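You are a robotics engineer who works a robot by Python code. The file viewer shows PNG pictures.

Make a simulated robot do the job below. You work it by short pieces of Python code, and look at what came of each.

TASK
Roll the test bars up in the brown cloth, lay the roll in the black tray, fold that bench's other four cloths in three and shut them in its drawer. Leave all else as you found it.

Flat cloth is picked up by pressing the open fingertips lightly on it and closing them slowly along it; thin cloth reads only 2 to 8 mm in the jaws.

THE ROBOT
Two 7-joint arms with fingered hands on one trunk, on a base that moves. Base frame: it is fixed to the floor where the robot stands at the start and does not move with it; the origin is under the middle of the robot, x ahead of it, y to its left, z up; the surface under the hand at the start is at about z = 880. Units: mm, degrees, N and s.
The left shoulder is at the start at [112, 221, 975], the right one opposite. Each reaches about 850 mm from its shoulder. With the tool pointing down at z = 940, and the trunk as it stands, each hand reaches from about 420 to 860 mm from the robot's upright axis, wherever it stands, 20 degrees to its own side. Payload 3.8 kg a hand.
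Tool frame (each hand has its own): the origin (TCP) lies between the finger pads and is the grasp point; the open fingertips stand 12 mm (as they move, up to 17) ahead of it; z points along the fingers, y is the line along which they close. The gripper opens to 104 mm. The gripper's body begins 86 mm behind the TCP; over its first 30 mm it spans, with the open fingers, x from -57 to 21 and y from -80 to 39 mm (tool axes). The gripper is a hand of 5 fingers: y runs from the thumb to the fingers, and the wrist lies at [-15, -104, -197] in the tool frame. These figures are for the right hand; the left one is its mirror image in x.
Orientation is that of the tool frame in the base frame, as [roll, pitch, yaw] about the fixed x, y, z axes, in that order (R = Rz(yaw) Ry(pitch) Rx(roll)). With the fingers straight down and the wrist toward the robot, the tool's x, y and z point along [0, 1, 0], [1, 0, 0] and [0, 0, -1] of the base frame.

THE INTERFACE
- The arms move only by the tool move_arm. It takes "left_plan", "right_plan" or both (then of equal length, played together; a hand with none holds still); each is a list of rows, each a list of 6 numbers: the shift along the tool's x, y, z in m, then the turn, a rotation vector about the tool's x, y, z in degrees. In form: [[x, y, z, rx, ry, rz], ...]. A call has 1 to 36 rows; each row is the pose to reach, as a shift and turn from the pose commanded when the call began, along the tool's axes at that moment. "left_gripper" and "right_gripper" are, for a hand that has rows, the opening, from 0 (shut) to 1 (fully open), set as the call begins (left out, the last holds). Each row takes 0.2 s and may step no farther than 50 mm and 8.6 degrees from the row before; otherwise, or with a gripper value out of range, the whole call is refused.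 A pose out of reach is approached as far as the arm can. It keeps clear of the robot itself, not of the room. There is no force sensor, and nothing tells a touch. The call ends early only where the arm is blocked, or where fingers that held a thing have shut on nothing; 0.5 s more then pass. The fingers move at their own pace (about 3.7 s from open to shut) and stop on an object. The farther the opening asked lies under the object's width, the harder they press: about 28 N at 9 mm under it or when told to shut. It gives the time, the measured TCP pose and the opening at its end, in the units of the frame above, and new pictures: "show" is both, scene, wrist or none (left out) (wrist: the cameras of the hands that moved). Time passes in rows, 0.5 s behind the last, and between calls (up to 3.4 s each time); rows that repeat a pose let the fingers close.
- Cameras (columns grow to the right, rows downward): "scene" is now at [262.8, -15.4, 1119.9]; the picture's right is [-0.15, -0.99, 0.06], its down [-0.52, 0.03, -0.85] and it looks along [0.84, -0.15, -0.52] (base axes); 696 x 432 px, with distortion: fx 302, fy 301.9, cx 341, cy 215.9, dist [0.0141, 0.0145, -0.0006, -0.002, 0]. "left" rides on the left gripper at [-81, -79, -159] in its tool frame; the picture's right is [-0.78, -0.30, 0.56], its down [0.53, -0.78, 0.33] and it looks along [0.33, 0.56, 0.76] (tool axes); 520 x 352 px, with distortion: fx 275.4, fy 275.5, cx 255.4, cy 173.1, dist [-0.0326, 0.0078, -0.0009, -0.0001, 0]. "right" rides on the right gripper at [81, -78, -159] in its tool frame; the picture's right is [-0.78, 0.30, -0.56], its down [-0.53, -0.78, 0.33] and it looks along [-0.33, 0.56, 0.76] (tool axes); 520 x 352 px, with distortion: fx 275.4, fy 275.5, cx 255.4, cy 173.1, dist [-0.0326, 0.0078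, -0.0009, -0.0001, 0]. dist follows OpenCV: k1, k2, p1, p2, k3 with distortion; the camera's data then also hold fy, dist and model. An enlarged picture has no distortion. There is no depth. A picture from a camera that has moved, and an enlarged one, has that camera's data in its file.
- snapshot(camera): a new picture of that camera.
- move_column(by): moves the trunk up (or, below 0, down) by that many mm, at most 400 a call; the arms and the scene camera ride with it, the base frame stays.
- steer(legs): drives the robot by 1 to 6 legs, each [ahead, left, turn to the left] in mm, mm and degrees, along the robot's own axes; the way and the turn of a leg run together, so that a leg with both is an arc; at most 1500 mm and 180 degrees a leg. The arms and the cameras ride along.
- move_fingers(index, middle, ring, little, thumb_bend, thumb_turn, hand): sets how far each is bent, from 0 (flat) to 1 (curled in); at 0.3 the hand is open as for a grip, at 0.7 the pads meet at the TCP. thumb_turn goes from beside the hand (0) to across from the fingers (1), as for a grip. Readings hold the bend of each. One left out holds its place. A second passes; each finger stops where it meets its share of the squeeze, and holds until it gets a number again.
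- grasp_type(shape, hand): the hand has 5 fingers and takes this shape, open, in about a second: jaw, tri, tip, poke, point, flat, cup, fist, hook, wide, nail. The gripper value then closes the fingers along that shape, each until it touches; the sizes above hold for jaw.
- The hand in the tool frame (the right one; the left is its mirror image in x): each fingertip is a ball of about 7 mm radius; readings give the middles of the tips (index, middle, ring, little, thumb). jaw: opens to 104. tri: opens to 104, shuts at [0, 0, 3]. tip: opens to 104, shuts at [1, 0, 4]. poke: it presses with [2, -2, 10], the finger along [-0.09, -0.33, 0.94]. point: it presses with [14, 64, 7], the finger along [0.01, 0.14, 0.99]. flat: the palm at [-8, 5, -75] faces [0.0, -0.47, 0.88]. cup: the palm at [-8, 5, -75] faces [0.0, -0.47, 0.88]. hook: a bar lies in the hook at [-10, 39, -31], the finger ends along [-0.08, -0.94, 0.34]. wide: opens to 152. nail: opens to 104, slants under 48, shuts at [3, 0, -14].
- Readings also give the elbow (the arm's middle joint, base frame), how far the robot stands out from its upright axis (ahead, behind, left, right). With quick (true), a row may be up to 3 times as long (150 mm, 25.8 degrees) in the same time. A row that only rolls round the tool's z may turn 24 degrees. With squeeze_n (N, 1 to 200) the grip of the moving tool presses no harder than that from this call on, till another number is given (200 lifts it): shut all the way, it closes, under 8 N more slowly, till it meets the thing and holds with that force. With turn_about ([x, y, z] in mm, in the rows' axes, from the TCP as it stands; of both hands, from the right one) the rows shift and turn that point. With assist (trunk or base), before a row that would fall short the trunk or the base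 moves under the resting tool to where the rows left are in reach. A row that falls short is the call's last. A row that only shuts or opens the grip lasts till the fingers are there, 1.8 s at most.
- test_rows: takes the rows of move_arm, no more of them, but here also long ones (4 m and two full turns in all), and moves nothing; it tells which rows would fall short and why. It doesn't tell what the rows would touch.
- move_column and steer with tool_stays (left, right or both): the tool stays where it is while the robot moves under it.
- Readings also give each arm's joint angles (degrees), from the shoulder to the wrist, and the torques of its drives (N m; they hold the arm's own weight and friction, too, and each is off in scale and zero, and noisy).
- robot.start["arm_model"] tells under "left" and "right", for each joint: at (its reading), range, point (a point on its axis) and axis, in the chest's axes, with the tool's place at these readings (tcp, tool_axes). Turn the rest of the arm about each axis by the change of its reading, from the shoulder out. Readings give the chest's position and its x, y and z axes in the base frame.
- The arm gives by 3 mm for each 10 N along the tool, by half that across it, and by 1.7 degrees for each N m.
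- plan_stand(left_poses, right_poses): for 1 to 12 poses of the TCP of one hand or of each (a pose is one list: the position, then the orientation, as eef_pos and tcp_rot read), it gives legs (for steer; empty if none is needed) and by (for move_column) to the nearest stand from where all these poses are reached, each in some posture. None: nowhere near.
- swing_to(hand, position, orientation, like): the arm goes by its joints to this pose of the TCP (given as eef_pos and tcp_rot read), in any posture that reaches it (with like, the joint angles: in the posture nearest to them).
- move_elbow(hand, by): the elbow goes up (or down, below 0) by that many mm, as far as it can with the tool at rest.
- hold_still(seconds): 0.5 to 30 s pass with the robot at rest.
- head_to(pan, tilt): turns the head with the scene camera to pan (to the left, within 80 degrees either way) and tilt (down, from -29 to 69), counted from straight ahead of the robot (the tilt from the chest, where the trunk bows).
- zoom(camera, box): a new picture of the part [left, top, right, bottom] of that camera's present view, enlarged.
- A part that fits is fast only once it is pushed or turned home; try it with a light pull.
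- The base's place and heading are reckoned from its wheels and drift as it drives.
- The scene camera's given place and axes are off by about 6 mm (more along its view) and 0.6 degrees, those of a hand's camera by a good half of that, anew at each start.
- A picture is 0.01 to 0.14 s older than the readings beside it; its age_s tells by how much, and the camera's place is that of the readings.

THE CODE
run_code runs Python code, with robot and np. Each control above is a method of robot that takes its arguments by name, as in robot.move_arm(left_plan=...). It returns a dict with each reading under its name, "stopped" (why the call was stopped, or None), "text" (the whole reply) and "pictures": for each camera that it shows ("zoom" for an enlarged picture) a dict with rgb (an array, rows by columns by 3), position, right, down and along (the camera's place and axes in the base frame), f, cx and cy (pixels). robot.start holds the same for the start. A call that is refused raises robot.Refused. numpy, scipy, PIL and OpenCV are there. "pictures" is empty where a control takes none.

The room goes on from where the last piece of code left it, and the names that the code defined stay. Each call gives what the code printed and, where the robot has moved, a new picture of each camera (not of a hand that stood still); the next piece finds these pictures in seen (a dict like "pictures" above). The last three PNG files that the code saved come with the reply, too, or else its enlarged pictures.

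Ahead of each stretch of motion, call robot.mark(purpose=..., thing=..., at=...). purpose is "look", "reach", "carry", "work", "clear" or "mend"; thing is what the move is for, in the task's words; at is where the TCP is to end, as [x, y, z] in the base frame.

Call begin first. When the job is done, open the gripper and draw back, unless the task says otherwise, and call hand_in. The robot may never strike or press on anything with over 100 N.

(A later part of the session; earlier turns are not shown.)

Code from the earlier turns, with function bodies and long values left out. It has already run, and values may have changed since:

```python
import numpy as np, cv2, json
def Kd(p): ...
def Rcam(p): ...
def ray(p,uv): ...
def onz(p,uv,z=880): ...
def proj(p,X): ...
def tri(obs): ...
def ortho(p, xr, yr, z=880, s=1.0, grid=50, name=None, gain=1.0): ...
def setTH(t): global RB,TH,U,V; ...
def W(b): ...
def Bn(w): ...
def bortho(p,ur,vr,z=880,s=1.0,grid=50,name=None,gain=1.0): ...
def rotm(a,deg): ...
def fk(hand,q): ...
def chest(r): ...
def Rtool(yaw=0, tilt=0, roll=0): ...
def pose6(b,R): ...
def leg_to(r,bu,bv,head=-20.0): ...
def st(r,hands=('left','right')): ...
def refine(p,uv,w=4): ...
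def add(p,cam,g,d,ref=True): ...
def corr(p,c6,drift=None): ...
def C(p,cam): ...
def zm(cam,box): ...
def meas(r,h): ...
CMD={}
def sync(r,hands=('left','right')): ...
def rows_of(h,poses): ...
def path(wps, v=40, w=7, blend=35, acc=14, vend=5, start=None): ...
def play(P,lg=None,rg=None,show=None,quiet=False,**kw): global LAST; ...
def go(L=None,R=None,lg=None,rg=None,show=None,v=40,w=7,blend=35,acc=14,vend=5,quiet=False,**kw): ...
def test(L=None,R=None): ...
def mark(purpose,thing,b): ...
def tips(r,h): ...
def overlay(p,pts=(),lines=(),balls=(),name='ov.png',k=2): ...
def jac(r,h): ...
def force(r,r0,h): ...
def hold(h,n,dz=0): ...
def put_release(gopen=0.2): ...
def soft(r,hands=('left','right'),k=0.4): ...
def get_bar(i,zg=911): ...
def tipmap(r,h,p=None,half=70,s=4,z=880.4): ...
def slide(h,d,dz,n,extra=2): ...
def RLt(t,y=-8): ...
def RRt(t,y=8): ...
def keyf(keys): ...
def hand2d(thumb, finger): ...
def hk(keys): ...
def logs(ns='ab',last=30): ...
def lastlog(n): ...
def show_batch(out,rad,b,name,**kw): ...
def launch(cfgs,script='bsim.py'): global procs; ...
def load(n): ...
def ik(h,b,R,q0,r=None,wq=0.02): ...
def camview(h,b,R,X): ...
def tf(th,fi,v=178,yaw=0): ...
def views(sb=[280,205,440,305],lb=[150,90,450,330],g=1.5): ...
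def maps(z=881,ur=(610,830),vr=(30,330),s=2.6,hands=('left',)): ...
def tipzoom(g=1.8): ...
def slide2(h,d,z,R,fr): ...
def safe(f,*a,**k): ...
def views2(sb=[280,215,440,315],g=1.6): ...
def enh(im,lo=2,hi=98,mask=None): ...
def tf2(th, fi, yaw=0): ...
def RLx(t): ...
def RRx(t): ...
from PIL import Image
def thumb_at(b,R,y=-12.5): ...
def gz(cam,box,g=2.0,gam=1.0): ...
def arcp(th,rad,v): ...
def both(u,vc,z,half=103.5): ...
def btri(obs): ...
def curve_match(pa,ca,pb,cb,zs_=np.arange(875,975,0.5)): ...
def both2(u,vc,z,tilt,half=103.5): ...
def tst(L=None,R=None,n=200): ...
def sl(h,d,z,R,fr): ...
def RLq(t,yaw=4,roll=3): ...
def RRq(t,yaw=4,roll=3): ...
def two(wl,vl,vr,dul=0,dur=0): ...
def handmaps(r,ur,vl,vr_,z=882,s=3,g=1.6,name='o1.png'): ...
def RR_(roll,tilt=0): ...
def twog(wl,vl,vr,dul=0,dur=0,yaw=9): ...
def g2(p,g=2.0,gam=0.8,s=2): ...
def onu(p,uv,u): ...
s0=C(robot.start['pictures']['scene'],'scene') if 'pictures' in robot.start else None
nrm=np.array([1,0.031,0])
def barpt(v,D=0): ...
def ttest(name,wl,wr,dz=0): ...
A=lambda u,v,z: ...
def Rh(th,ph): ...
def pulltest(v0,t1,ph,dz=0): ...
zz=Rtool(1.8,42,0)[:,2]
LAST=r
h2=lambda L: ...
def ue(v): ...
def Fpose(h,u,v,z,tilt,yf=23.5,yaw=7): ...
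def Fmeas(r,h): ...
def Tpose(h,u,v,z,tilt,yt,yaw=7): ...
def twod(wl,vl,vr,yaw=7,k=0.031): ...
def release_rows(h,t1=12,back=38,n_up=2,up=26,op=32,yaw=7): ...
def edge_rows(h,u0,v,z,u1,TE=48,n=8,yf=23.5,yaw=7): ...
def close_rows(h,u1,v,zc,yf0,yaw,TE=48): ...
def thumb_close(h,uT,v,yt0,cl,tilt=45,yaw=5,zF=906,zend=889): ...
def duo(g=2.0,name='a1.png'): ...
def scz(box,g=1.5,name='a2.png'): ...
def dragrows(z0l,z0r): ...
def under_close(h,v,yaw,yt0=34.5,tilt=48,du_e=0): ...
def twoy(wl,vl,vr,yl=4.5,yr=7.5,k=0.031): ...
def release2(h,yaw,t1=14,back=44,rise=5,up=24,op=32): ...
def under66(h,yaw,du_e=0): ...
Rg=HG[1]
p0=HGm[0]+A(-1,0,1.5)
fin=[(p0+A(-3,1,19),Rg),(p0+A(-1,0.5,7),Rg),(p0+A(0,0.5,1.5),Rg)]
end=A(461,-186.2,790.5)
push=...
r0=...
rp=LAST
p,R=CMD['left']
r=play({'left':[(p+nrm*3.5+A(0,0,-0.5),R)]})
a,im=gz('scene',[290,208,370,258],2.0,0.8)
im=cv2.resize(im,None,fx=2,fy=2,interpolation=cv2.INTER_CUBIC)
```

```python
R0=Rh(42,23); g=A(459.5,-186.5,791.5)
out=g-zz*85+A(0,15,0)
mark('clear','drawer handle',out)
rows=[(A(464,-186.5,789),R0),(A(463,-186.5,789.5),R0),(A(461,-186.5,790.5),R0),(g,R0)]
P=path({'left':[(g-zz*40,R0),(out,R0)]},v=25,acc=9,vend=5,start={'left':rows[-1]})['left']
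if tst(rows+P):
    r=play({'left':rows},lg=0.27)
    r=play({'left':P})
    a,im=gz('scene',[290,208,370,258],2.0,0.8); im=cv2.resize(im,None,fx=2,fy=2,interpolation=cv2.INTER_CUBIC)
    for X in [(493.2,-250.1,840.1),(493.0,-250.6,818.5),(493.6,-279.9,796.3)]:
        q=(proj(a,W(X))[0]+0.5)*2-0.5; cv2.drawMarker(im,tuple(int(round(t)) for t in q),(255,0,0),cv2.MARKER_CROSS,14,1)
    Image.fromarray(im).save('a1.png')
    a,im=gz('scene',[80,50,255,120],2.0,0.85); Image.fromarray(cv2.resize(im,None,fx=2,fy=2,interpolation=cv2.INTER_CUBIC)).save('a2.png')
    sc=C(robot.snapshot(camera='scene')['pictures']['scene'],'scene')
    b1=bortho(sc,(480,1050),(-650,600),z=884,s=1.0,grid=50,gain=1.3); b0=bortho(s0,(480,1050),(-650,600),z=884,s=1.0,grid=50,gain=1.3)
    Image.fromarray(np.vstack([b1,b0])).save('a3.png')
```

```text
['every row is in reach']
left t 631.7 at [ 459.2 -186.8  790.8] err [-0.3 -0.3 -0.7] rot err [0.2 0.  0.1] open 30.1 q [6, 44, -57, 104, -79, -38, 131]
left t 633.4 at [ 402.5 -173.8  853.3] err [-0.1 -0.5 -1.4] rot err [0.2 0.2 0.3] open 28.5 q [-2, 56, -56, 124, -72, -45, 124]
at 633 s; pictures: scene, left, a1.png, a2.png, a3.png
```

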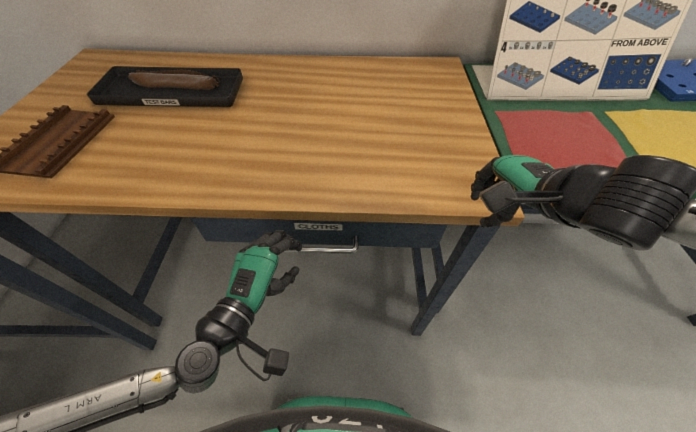

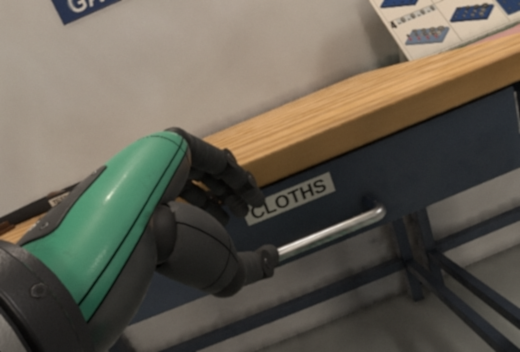

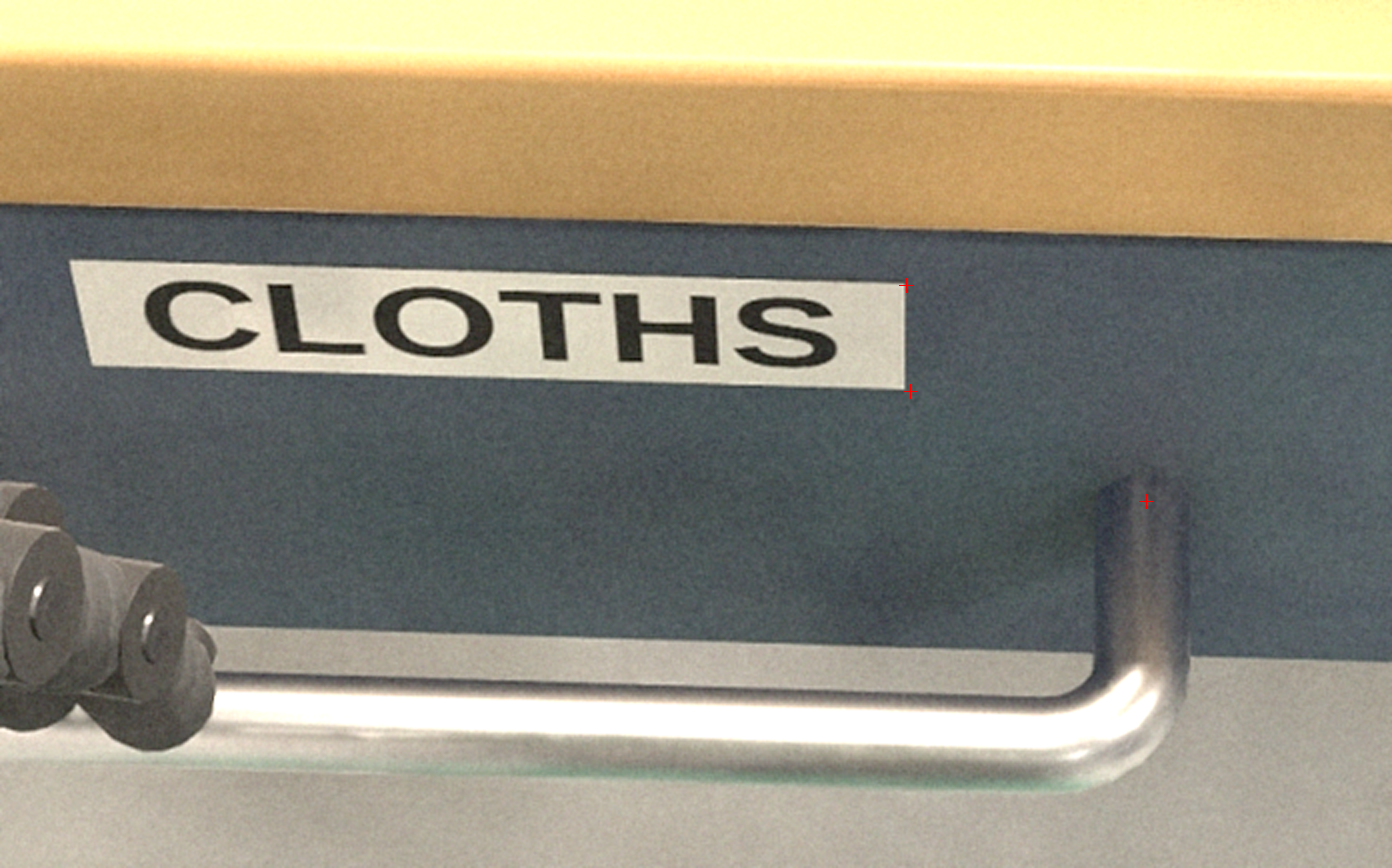

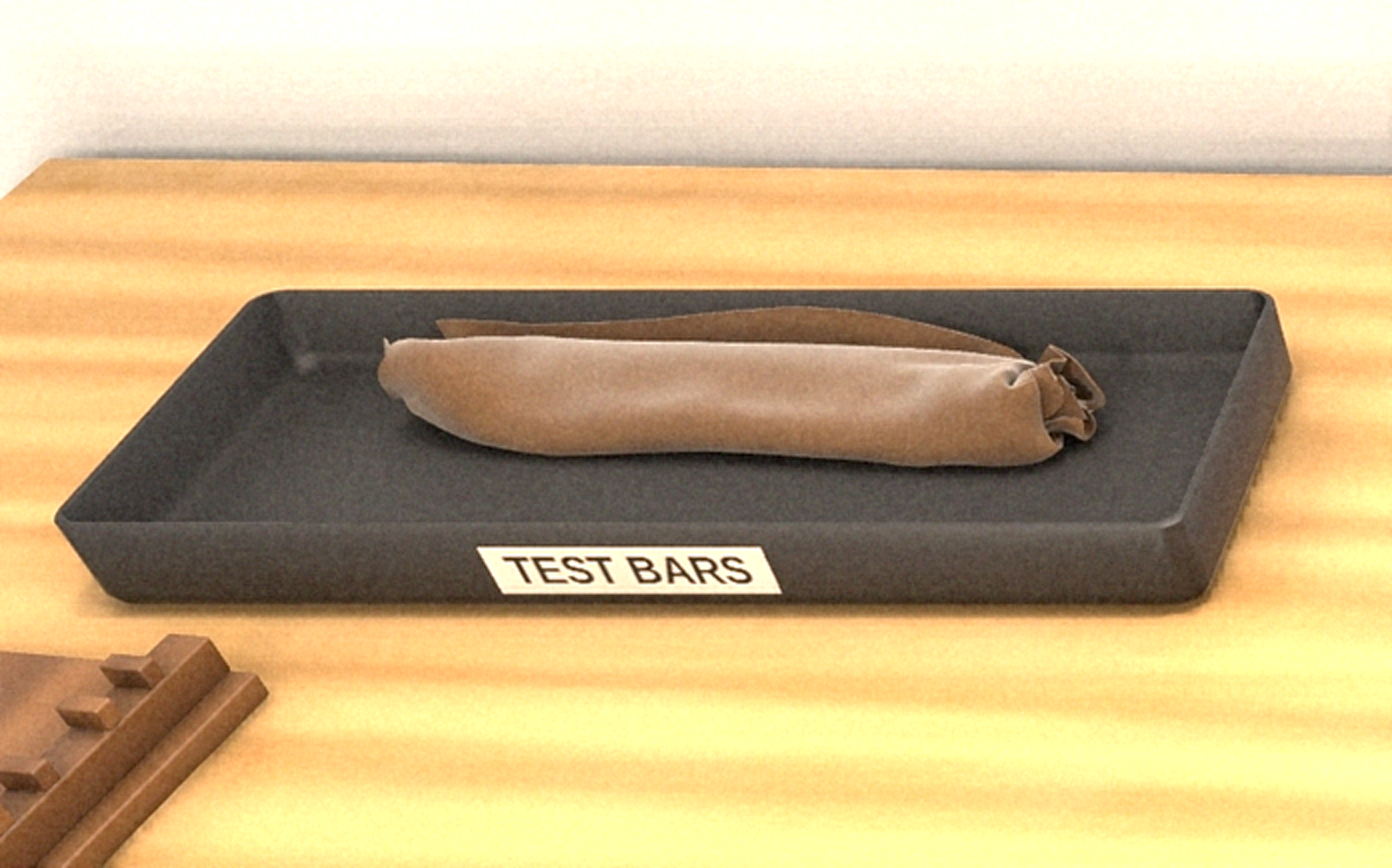

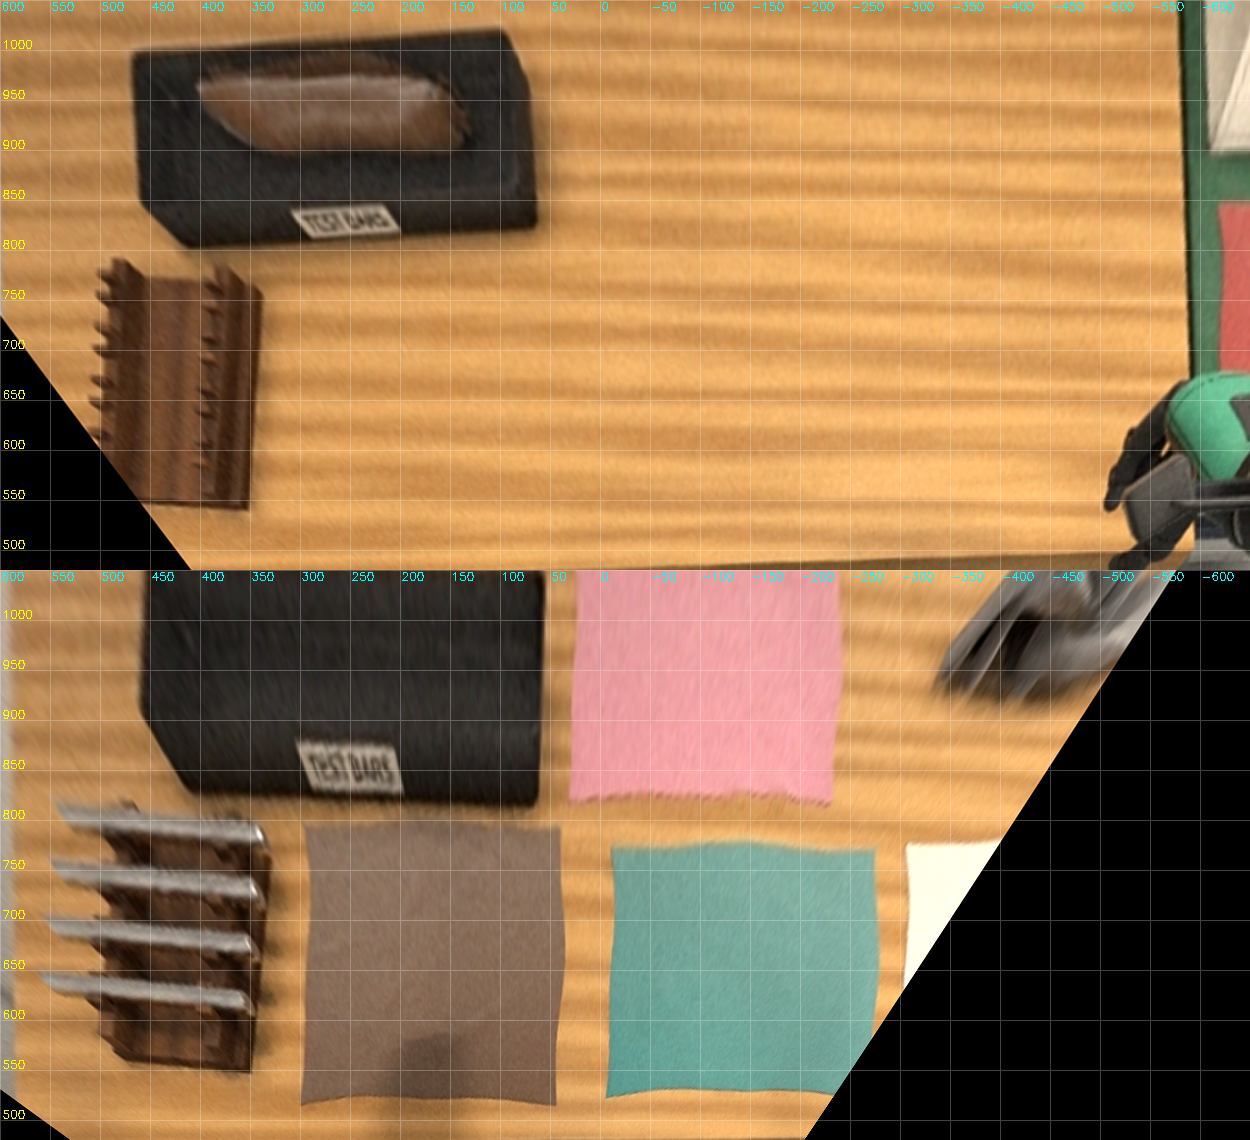

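```python
pl_,Rl=CMD['left']; pr_,Rr=CMD['right']
mark('clear','drawer handle',A(345,-150,875))
P=path({'left':[(A(345,-150,875),Rl)],'right':[(pr_+A(-15,0,5),Rr)]},v=14,acc=6,vend=4)
if tst(P['left'],P['right'],300):
    r=play(P,lg=0.8,rg=0.8)
```

```text
['every row is in reach']
left t 635.3 at [ 344.3 -150.3  874.1] err [-0.7 -0.3 -0.9] rot err [0.3 0.1 0. ] open 84.0 q [-10, 67, -56, 133, -79, -52, 129]
right t 635.3 at [ 439.8 -480.7  969.3] err [-0.2 -0.7 -0.7] rot err [0.1 0.  0.1] open 83.7 q [24, 78, -36, 142, 30, -62, 66]
at 635 s; pictures: scene, right, left
```

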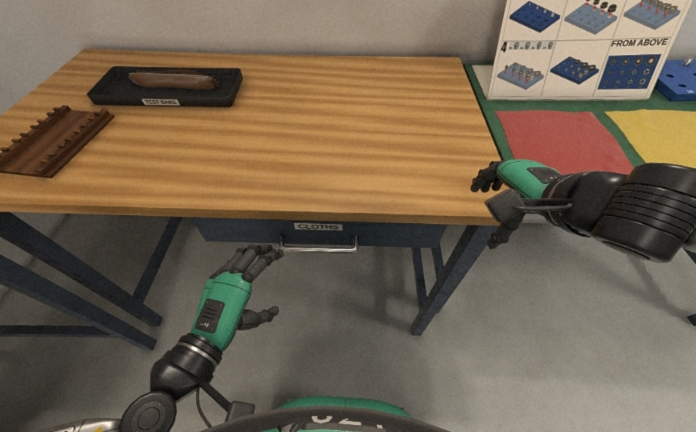

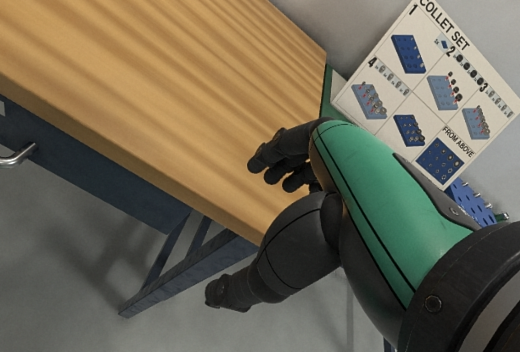

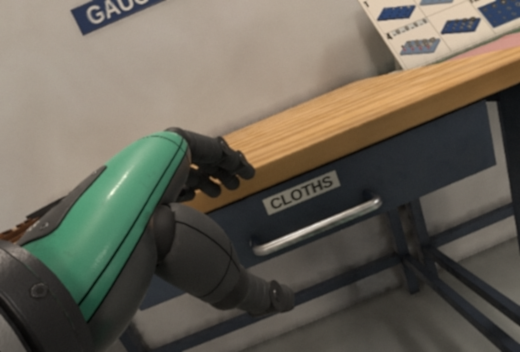

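Request:
hand_in()

```text
Handed in.
```

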